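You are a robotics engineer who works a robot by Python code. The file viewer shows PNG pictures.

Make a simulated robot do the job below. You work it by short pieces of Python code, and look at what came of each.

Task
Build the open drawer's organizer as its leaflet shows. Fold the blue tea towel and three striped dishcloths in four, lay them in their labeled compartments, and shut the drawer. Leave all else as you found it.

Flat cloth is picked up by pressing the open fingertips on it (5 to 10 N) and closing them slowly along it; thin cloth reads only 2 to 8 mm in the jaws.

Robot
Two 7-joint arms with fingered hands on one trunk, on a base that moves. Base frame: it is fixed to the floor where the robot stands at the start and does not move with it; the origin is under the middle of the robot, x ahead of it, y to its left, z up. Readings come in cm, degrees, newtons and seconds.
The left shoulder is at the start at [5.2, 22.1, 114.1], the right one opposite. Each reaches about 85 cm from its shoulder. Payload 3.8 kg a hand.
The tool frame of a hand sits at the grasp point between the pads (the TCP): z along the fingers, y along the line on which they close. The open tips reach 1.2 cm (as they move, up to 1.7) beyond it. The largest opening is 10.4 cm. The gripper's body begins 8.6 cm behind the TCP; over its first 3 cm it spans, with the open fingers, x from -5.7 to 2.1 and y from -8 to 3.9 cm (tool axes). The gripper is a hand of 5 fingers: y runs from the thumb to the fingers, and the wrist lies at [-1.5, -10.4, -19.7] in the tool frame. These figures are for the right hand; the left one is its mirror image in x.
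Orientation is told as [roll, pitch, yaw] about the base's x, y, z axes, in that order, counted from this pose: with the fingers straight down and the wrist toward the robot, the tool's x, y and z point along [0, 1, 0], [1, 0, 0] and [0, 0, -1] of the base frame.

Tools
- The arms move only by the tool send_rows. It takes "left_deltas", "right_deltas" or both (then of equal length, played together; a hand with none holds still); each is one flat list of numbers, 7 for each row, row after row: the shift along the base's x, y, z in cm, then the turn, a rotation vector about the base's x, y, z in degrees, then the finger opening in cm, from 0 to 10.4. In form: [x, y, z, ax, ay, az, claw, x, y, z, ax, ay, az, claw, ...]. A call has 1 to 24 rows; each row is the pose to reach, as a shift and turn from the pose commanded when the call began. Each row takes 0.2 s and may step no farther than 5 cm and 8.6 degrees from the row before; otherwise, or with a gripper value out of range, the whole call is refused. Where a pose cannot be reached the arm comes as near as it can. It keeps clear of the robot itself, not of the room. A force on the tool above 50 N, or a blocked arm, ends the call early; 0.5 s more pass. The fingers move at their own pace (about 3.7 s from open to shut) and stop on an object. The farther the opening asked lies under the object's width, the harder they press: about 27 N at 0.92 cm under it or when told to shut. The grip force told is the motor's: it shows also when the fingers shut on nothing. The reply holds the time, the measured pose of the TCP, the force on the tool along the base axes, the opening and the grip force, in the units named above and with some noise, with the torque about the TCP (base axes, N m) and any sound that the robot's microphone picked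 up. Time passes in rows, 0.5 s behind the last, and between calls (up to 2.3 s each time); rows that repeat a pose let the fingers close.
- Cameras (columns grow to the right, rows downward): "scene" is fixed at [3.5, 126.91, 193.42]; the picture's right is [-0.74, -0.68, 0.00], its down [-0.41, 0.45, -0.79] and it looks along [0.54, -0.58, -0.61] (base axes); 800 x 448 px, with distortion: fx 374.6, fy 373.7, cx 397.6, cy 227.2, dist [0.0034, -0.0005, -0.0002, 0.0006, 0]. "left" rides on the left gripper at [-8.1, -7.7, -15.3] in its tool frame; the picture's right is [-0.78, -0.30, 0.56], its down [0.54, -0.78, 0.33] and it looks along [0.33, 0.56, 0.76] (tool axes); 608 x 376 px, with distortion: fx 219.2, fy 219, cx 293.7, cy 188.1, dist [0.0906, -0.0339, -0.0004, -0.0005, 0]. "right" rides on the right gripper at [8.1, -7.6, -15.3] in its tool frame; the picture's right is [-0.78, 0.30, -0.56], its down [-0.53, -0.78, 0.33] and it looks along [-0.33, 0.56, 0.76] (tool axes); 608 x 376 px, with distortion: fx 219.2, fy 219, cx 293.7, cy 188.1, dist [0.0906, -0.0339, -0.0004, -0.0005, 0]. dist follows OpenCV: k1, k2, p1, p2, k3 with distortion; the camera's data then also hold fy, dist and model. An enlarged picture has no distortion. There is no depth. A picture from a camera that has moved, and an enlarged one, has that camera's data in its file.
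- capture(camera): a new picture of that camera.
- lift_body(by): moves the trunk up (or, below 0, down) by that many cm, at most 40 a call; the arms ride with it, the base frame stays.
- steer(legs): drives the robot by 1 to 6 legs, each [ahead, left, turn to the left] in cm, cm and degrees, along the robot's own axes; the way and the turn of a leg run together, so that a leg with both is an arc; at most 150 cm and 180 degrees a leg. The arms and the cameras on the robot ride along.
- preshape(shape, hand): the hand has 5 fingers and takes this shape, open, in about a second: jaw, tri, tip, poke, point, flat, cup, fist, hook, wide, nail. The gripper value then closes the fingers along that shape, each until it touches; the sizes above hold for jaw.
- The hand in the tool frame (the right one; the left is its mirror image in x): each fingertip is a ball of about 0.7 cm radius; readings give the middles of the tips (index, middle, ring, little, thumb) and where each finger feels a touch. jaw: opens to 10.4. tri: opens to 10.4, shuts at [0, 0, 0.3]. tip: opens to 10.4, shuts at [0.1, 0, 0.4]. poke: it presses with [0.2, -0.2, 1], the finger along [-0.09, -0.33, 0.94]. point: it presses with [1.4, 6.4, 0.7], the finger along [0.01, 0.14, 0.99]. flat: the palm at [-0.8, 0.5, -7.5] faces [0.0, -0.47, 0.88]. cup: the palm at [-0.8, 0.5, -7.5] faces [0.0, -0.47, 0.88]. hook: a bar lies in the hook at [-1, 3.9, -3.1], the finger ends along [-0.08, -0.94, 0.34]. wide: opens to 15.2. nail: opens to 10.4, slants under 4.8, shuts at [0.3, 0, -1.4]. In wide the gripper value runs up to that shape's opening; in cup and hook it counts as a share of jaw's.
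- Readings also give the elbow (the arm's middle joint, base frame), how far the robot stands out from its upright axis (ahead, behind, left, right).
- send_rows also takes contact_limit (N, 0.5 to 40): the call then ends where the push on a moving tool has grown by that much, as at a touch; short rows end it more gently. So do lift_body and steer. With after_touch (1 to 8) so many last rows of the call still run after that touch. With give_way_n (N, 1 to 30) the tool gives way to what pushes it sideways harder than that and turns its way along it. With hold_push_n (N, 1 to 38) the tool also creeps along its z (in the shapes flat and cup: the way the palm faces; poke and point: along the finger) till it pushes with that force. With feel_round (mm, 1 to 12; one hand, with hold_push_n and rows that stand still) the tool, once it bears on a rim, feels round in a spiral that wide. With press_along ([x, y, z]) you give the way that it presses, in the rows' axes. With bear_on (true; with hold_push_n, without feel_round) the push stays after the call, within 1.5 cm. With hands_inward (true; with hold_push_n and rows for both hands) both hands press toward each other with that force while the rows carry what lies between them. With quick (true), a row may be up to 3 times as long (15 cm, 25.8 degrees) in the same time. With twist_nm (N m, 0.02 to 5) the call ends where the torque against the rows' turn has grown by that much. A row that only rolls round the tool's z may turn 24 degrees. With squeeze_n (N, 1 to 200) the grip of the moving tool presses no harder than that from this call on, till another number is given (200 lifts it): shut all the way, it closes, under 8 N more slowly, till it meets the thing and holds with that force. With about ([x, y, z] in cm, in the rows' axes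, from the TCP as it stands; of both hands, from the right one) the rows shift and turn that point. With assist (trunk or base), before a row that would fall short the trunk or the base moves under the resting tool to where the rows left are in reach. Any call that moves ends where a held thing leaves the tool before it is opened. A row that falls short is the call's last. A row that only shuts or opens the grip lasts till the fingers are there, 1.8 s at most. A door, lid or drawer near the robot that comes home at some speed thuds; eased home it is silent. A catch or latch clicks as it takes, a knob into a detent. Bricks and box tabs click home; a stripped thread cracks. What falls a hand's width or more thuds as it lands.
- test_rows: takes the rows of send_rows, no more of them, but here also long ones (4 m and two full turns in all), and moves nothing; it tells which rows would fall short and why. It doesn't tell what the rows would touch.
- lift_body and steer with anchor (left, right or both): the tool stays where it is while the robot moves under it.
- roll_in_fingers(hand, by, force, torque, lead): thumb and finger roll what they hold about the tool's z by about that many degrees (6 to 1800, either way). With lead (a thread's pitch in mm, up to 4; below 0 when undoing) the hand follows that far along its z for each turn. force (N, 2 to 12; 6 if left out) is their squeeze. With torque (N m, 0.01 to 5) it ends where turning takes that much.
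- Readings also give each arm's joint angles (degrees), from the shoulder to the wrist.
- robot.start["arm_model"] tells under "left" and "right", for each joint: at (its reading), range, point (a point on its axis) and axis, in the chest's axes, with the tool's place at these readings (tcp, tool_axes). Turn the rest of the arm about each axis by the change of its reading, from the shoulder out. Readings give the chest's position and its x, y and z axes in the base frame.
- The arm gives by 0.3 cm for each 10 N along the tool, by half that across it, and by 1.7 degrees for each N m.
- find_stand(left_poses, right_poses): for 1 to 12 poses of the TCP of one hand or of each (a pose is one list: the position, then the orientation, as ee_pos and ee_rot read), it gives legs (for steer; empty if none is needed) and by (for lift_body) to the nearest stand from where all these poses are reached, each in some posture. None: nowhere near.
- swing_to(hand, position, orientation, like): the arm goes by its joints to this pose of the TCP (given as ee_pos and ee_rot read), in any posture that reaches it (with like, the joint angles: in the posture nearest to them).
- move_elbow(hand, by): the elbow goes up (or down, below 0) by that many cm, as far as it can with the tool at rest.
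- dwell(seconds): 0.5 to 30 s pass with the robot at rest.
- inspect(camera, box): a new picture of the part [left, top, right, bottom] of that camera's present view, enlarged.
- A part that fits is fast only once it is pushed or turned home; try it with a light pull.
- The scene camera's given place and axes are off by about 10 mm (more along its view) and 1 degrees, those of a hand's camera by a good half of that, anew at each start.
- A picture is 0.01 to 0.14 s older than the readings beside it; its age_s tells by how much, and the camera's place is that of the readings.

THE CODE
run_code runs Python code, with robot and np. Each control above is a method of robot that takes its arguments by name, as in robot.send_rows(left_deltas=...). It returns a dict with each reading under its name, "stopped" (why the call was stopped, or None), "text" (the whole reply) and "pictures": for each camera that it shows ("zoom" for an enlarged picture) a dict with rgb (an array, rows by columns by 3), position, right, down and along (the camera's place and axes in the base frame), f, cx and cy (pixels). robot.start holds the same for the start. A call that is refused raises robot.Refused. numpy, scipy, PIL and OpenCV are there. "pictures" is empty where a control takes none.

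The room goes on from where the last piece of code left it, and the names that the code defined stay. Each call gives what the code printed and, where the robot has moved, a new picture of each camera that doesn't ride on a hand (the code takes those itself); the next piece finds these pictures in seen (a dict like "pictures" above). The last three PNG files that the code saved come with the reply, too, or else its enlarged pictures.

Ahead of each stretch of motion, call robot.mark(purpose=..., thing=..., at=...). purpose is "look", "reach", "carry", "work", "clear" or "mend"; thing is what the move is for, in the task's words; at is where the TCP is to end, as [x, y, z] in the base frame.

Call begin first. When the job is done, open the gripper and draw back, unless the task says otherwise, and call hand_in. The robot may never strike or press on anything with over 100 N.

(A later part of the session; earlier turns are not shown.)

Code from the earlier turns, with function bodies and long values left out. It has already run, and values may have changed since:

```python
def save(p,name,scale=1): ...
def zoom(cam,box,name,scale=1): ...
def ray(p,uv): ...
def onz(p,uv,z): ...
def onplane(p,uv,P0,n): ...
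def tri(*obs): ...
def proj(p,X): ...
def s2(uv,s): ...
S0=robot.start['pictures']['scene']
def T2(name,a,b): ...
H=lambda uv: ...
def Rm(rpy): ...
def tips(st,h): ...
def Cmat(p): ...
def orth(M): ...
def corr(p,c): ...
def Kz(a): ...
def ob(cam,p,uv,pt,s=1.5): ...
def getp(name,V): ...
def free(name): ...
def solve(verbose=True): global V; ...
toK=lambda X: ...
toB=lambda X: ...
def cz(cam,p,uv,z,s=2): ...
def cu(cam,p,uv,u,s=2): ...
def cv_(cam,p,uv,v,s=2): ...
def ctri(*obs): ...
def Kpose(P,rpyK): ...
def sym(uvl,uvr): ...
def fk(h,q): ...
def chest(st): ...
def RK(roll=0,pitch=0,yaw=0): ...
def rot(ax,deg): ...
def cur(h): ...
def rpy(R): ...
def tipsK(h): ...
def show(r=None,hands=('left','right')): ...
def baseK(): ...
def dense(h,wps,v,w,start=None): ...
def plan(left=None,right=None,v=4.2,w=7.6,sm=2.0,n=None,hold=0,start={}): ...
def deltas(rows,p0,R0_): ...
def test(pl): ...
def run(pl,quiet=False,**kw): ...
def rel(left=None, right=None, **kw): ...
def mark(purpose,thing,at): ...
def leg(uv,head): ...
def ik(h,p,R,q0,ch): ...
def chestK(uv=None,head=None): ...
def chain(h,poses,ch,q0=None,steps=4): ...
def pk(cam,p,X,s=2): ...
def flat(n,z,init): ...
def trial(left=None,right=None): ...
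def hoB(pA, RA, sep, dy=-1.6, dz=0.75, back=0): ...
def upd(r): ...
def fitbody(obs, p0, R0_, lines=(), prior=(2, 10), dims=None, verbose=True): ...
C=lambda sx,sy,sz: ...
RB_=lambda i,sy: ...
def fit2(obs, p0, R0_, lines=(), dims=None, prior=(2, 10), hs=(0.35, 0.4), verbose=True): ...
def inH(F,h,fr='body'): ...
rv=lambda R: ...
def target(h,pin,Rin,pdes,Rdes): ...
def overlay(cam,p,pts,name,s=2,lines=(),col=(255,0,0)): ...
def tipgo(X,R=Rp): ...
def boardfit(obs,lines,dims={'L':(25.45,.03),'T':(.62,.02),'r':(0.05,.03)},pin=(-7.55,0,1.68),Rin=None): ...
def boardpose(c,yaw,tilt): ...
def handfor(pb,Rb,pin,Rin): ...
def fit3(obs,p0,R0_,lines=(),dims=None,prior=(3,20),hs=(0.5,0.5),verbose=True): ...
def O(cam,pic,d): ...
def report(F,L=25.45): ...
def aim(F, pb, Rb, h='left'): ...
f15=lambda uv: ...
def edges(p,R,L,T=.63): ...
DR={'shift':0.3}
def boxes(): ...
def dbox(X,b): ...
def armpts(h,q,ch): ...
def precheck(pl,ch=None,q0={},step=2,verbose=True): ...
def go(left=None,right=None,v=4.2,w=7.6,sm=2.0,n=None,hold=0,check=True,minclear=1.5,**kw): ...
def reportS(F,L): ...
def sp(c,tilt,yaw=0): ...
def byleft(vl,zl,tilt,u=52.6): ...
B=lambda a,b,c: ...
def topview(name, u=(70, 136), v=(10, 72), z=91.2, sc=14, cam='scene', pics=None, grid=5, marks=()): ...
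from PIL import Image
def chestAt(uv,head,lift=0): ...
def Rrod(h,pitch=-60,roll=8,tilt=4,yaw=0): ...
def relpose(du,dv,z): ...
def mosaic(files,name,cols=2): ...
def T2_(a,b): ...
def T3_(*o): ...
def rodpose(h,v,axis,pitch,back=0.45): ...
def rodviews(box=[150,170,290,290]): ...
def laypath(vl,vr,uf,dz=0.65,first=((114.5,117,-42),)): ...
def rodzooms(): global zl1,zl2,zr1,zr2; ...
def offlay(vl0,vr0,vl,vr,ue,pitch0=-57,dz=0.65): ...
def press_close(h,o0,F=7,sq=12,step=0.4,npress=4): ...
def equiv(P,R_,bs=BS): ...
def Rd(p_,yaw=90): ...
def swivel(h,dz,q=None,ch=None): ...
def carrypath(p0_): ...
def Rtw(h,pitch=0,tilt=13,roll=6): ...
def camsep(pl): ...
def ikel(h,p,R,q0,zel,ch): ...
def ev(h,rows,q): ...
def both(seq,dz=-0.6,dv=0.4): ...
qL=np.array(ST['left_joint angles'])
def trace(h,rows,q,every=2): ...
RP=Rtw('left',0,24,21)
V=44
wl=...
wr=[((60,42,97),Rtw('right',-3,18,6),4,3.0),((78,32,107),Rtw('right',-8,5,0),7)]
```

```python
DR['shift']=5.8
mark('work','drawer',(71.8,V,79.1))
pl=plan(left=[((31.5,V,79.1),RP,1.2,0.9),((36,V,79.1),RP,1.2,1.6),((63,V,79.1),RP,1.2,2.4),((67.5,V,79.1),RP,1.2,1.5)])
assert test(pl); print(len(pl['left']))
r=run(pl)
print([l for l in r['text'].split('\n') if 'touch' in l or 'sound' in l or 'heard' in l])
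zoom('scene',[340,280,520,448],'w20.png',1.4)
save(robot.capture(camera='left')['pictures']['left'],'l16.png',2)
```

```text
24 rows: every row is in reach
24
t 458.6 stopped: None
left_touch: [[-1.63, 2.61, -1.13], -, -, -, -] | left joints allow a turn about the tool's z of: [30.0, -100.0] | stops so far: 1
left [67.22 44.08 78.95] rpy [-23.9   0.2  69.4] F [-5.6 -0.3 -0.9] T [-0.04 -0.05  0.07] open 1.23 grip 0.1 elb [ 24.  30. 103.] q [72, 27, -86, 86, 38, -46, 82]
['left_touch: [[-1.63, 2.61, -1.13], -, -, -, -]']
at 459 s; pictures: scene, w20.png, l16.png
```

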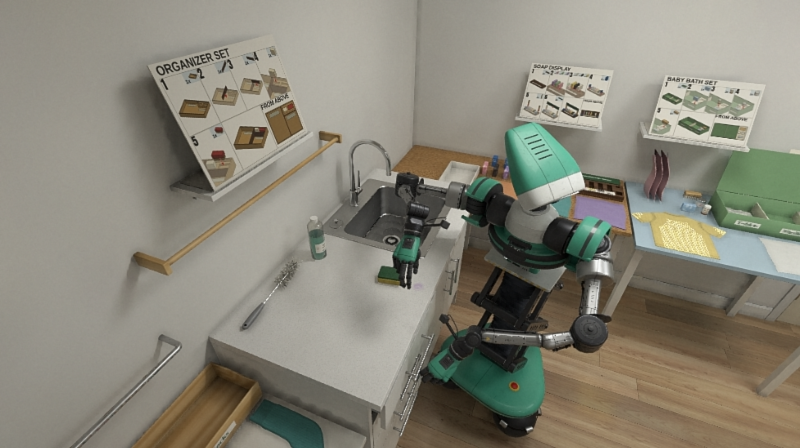

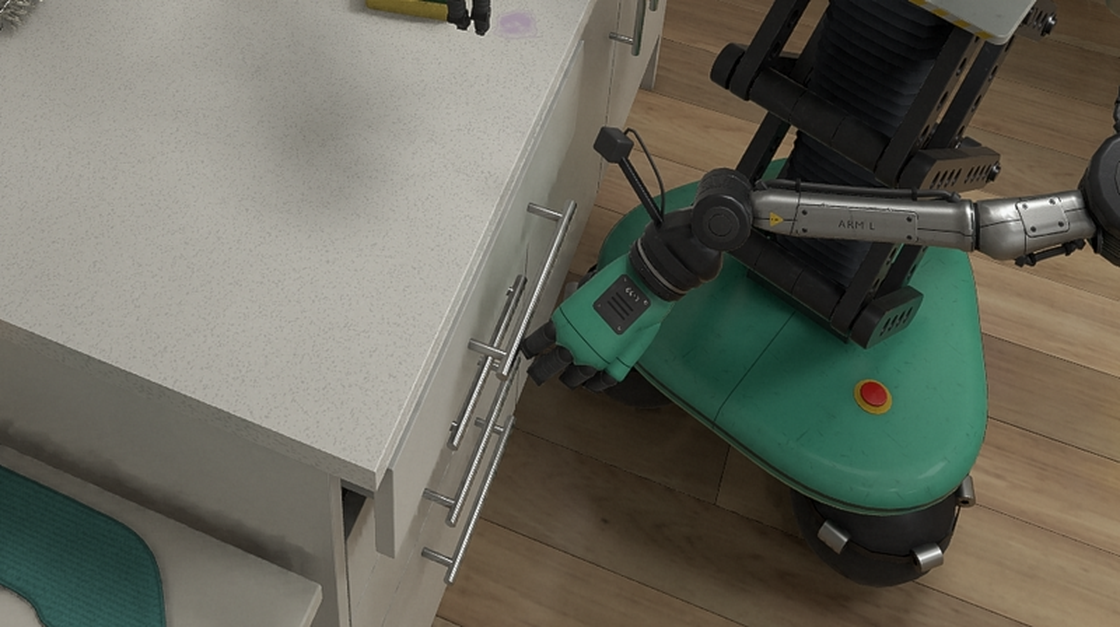

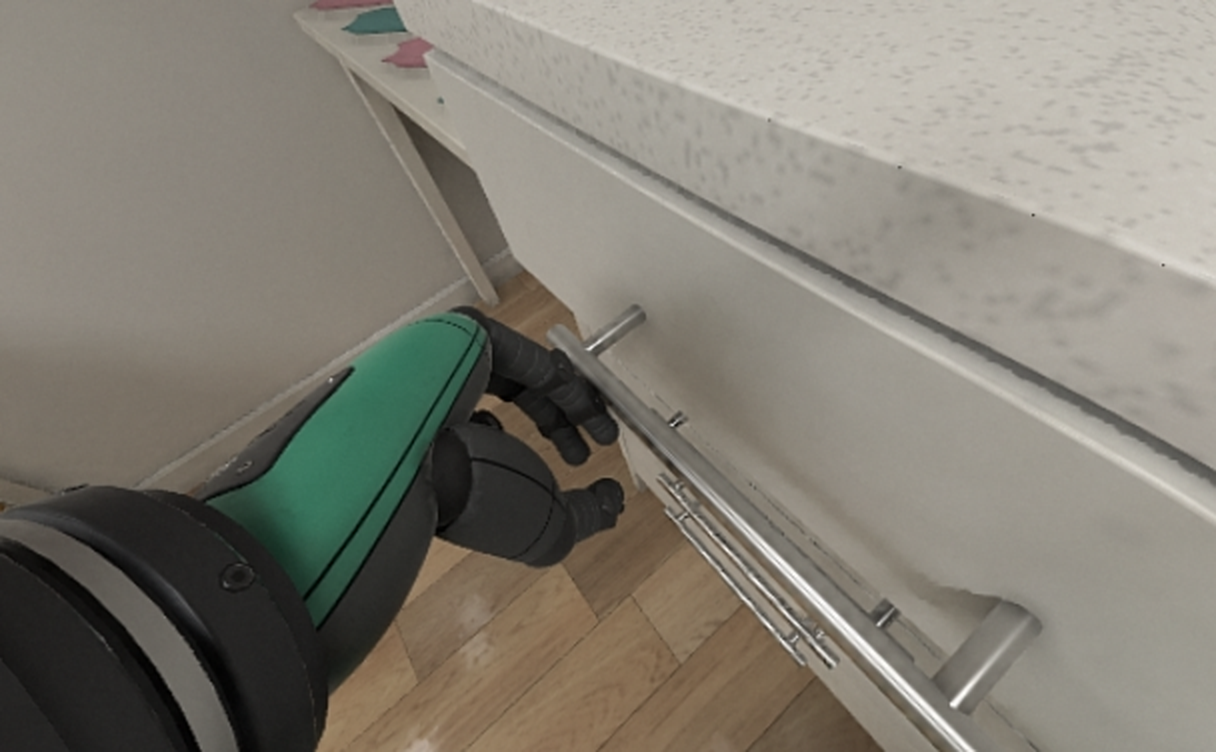

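```python
mark('work','drawer',(71.8,V,79.1))
xs=[0.5,1.0,1.5,2.0,2.5,3.0,3.4,3.7,4.0,4.25,4.5,4.75,5.0,5.25,5.5]
r=rel(left=[[x,0,0,1.2] for x in xs],contact_limit=6)
print([l for l in r['text'].split('\n') if 'touch' in l or 'sound' in l or 'heard' in l])
zoom('scene',[355,370,435,448],'w21.png',1.3)
save(robot.capture(camera='left')['pictures']['left'],'l17.png',2)
```

```text
t 461.8 stopped: stopped in row 14 (left hand): the force on the tool changed by as much as was asked; the commanded pose now lies on the row's line, as far along as the tool got
left_touch: [[-1.67, 2.64, -1.11], -, -, -, -] | left joints allow a turn about the tool's z of: [30.0, -80.0] | heard: click | stops so far: 1 | stopped in row 14 (left hand): the force on the tool changed by as much as was asked; the commanded pose now lies on the row's line, as far along as the tool got
left [71.64 44.18 79.  ] rpy [-23.7  -0.2  69.6] F [-6.  -0.6 -1.3] T [-0.02 -0.08  0.08] open 1.35 grip 0.0 elb [ 28.  30. 103.] q [74, 18, -87, 78, 38, -47, 82]
['left_touch: [[-1.67, 2.64, -1.11], -, -, -, -]', 'heard: click']
at 462 s; pictures: scene, w21.png, l17.png
```

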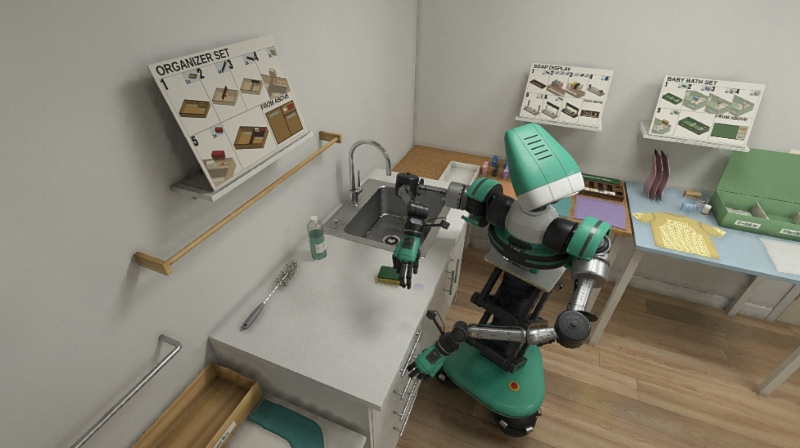

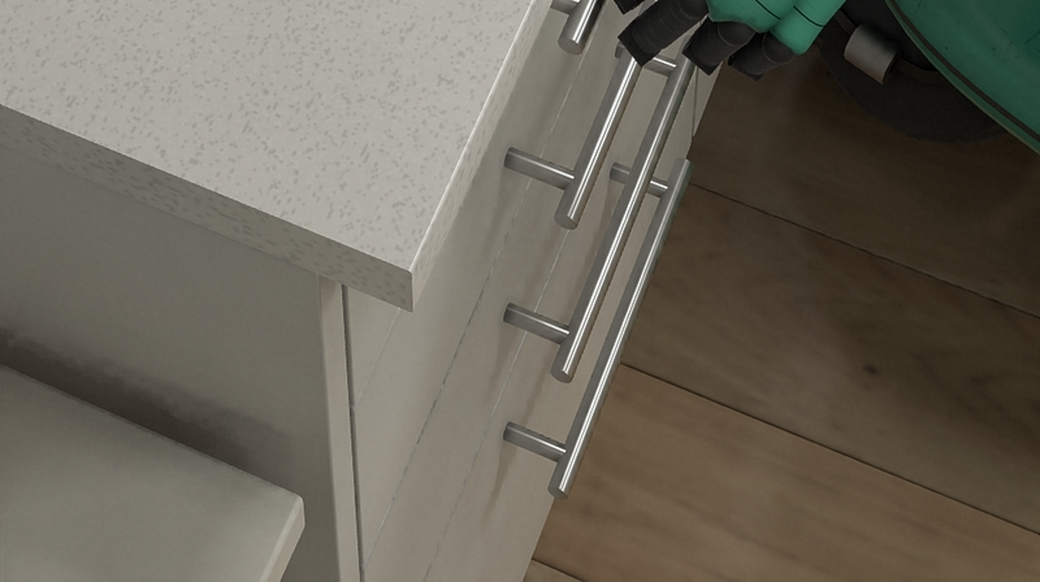

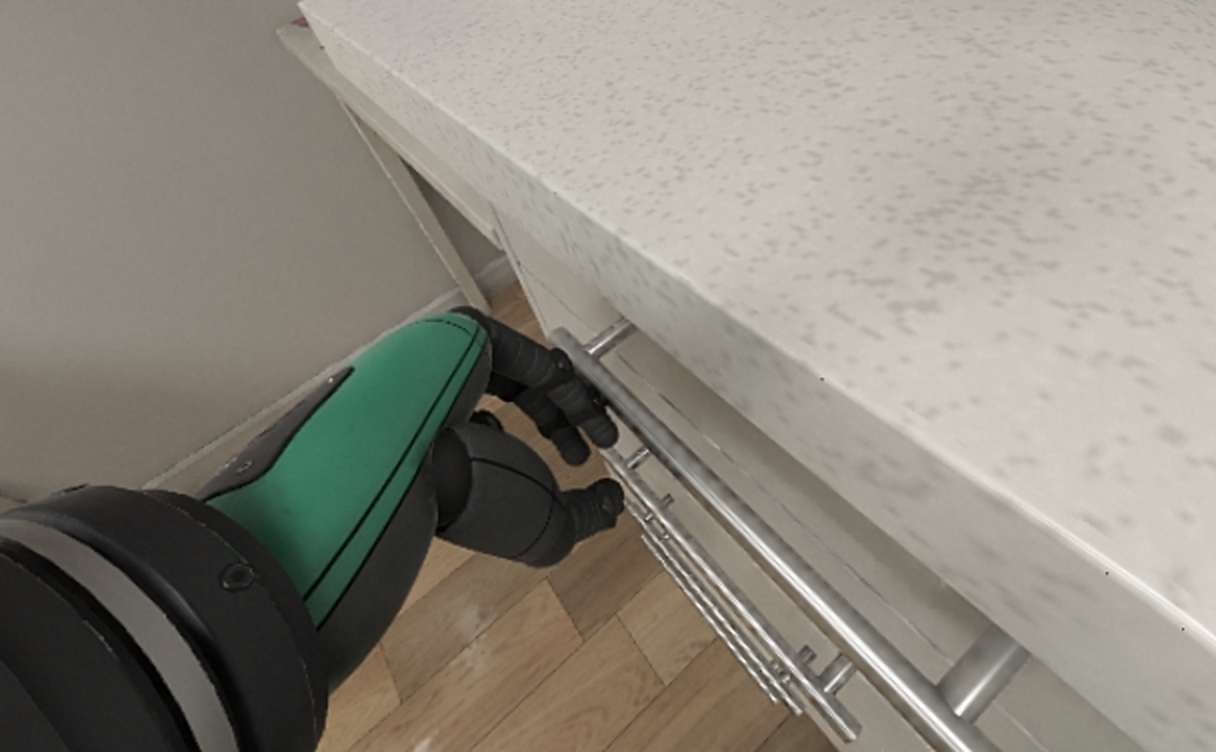

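```python
mark('clear','drawer',(54,43,90))
r=go(left=[((66,44,80),RP,1.6,2.2),((54,43,90),Rtw('left',0,14,14),7,3.0)],check=False)
zoom('scene',[355,370,435,448],'w22.png',1.2)
save(robot.capture(camera='left')['pictures']['left'],'l18.png',2)
a=S0['rgb']; b=robot.capture(camera='scene')['pictures']['scene']['rgb']
Image.fromarray(np.concatenate([a,b],0)).resize((1200,1344),Image.LANCZOS).save('cmp.png')
```

```text
t 464.3 stopped: None
left joints allow a turn about the tool's z of: [220.0, -110.0] | stops so far: 1
left [54.23 42.9  90.04] rpy [-14.    0.2  75.3] F [-0.1  0.   0.2] T [-0.05  0.04 -0.02] open 6.81 grip 0.1 elb [ 13.  29. 109.] q [83, 49, -83, 116, 46, -68, 82]
at 464 s; pictures: scene, w22.png, l18.png, cmp.png
```

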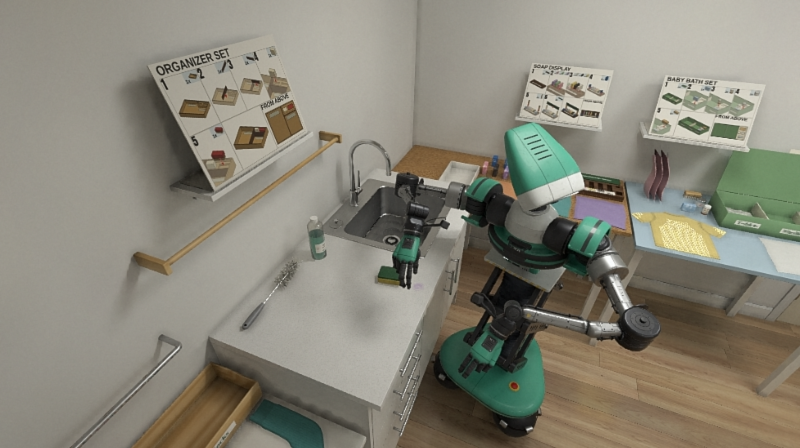

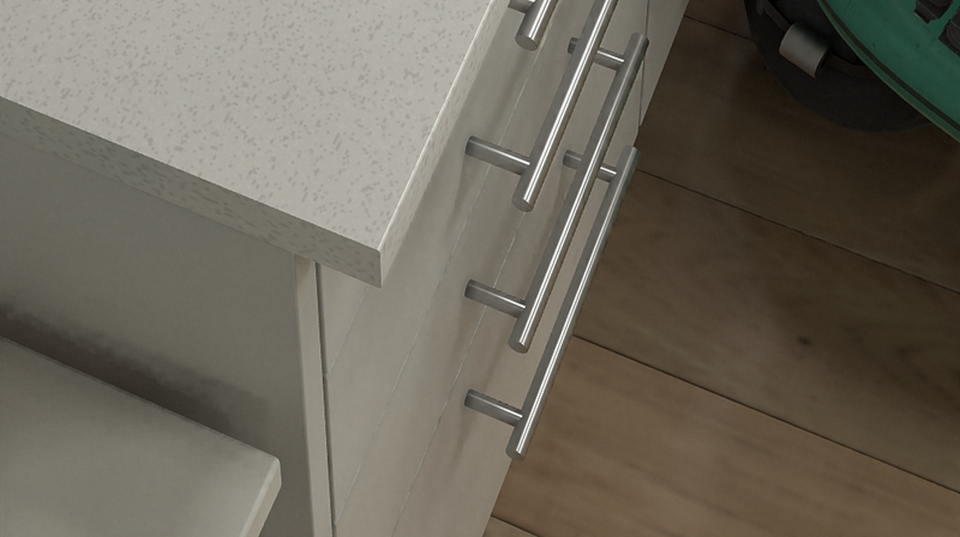

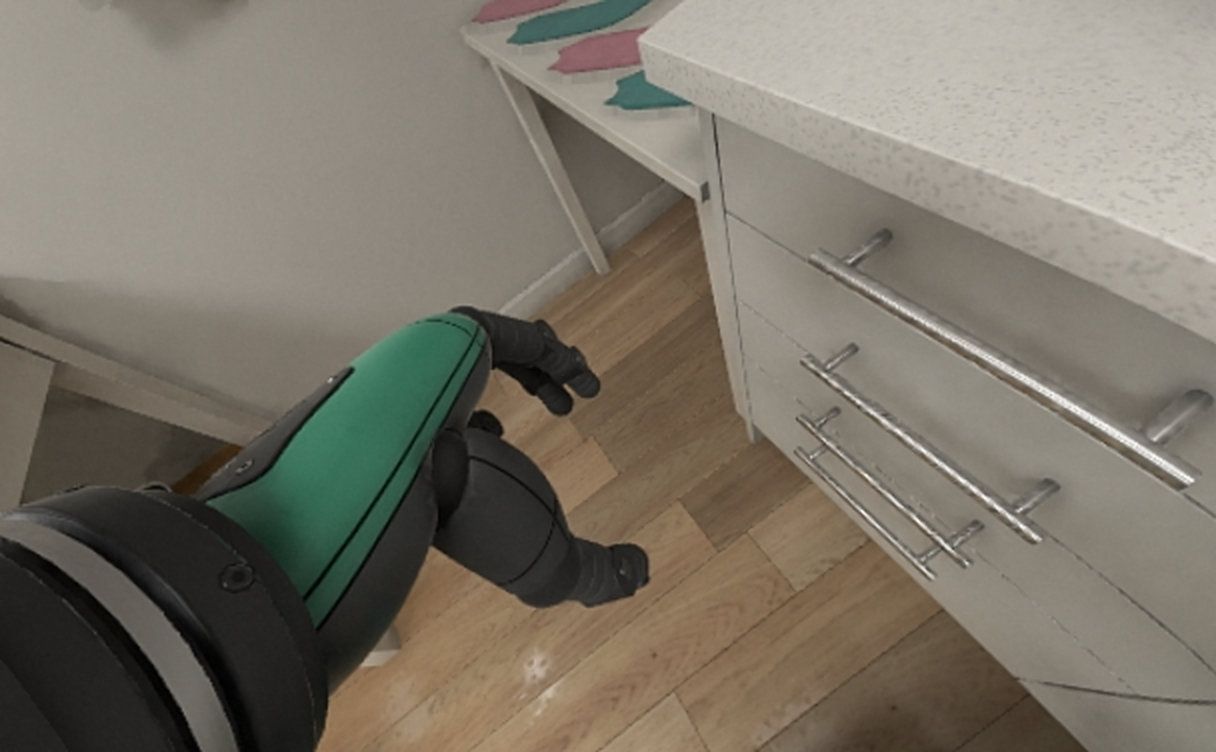

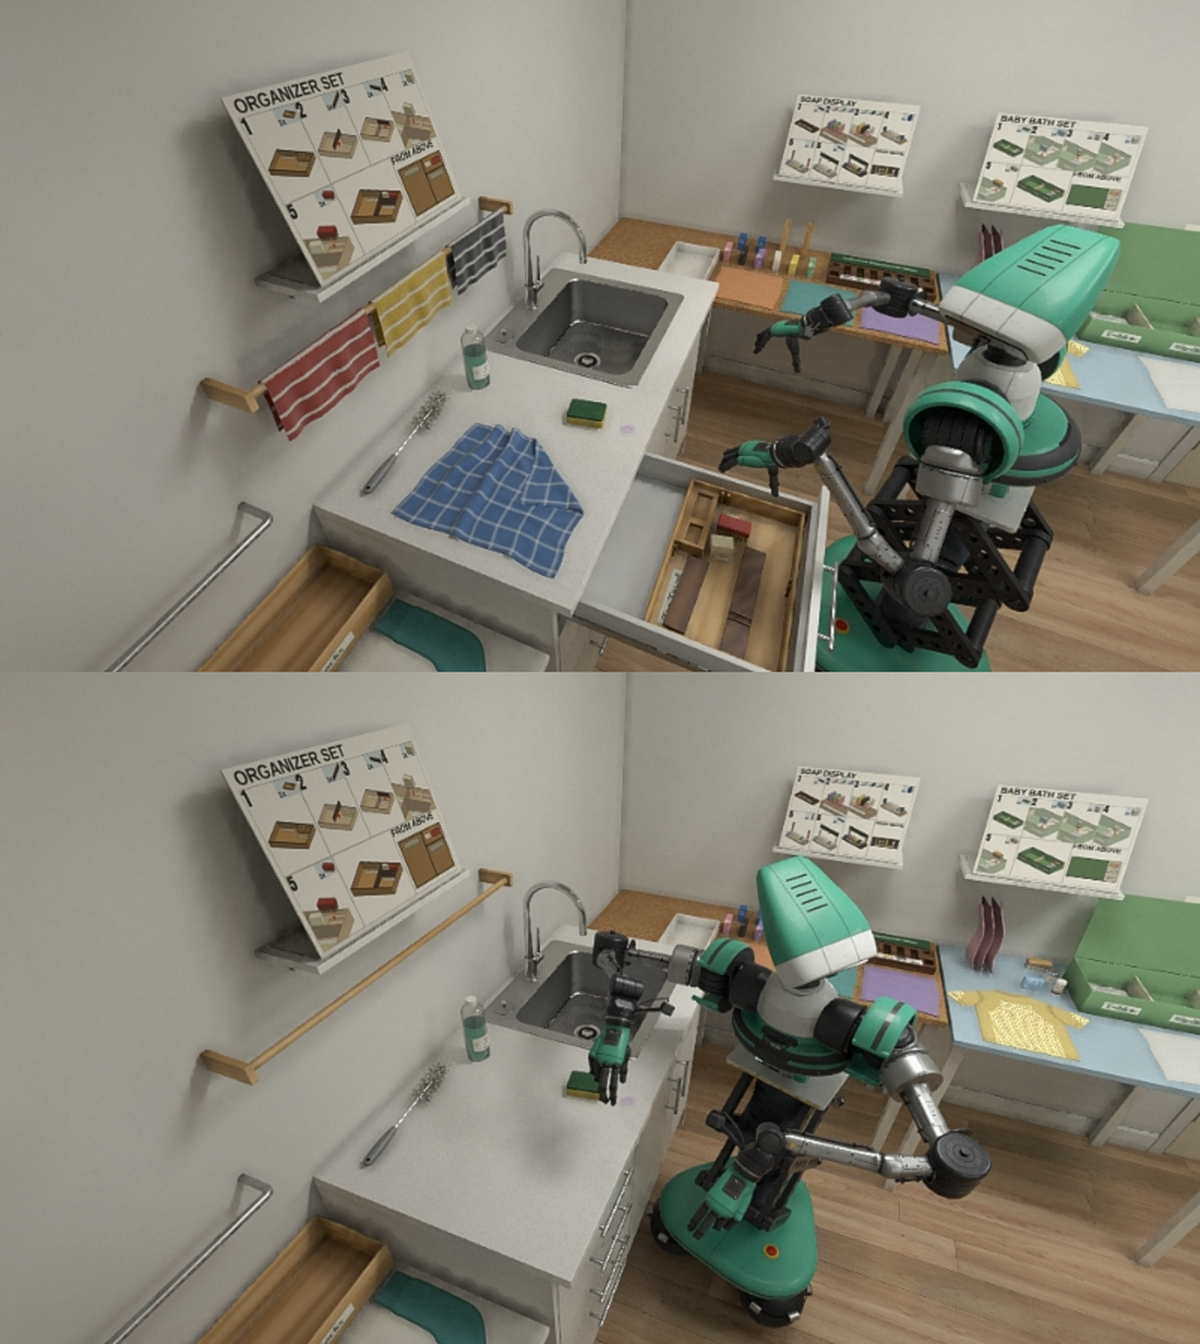

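Request:
hand_in()

```text
Handed in.
```

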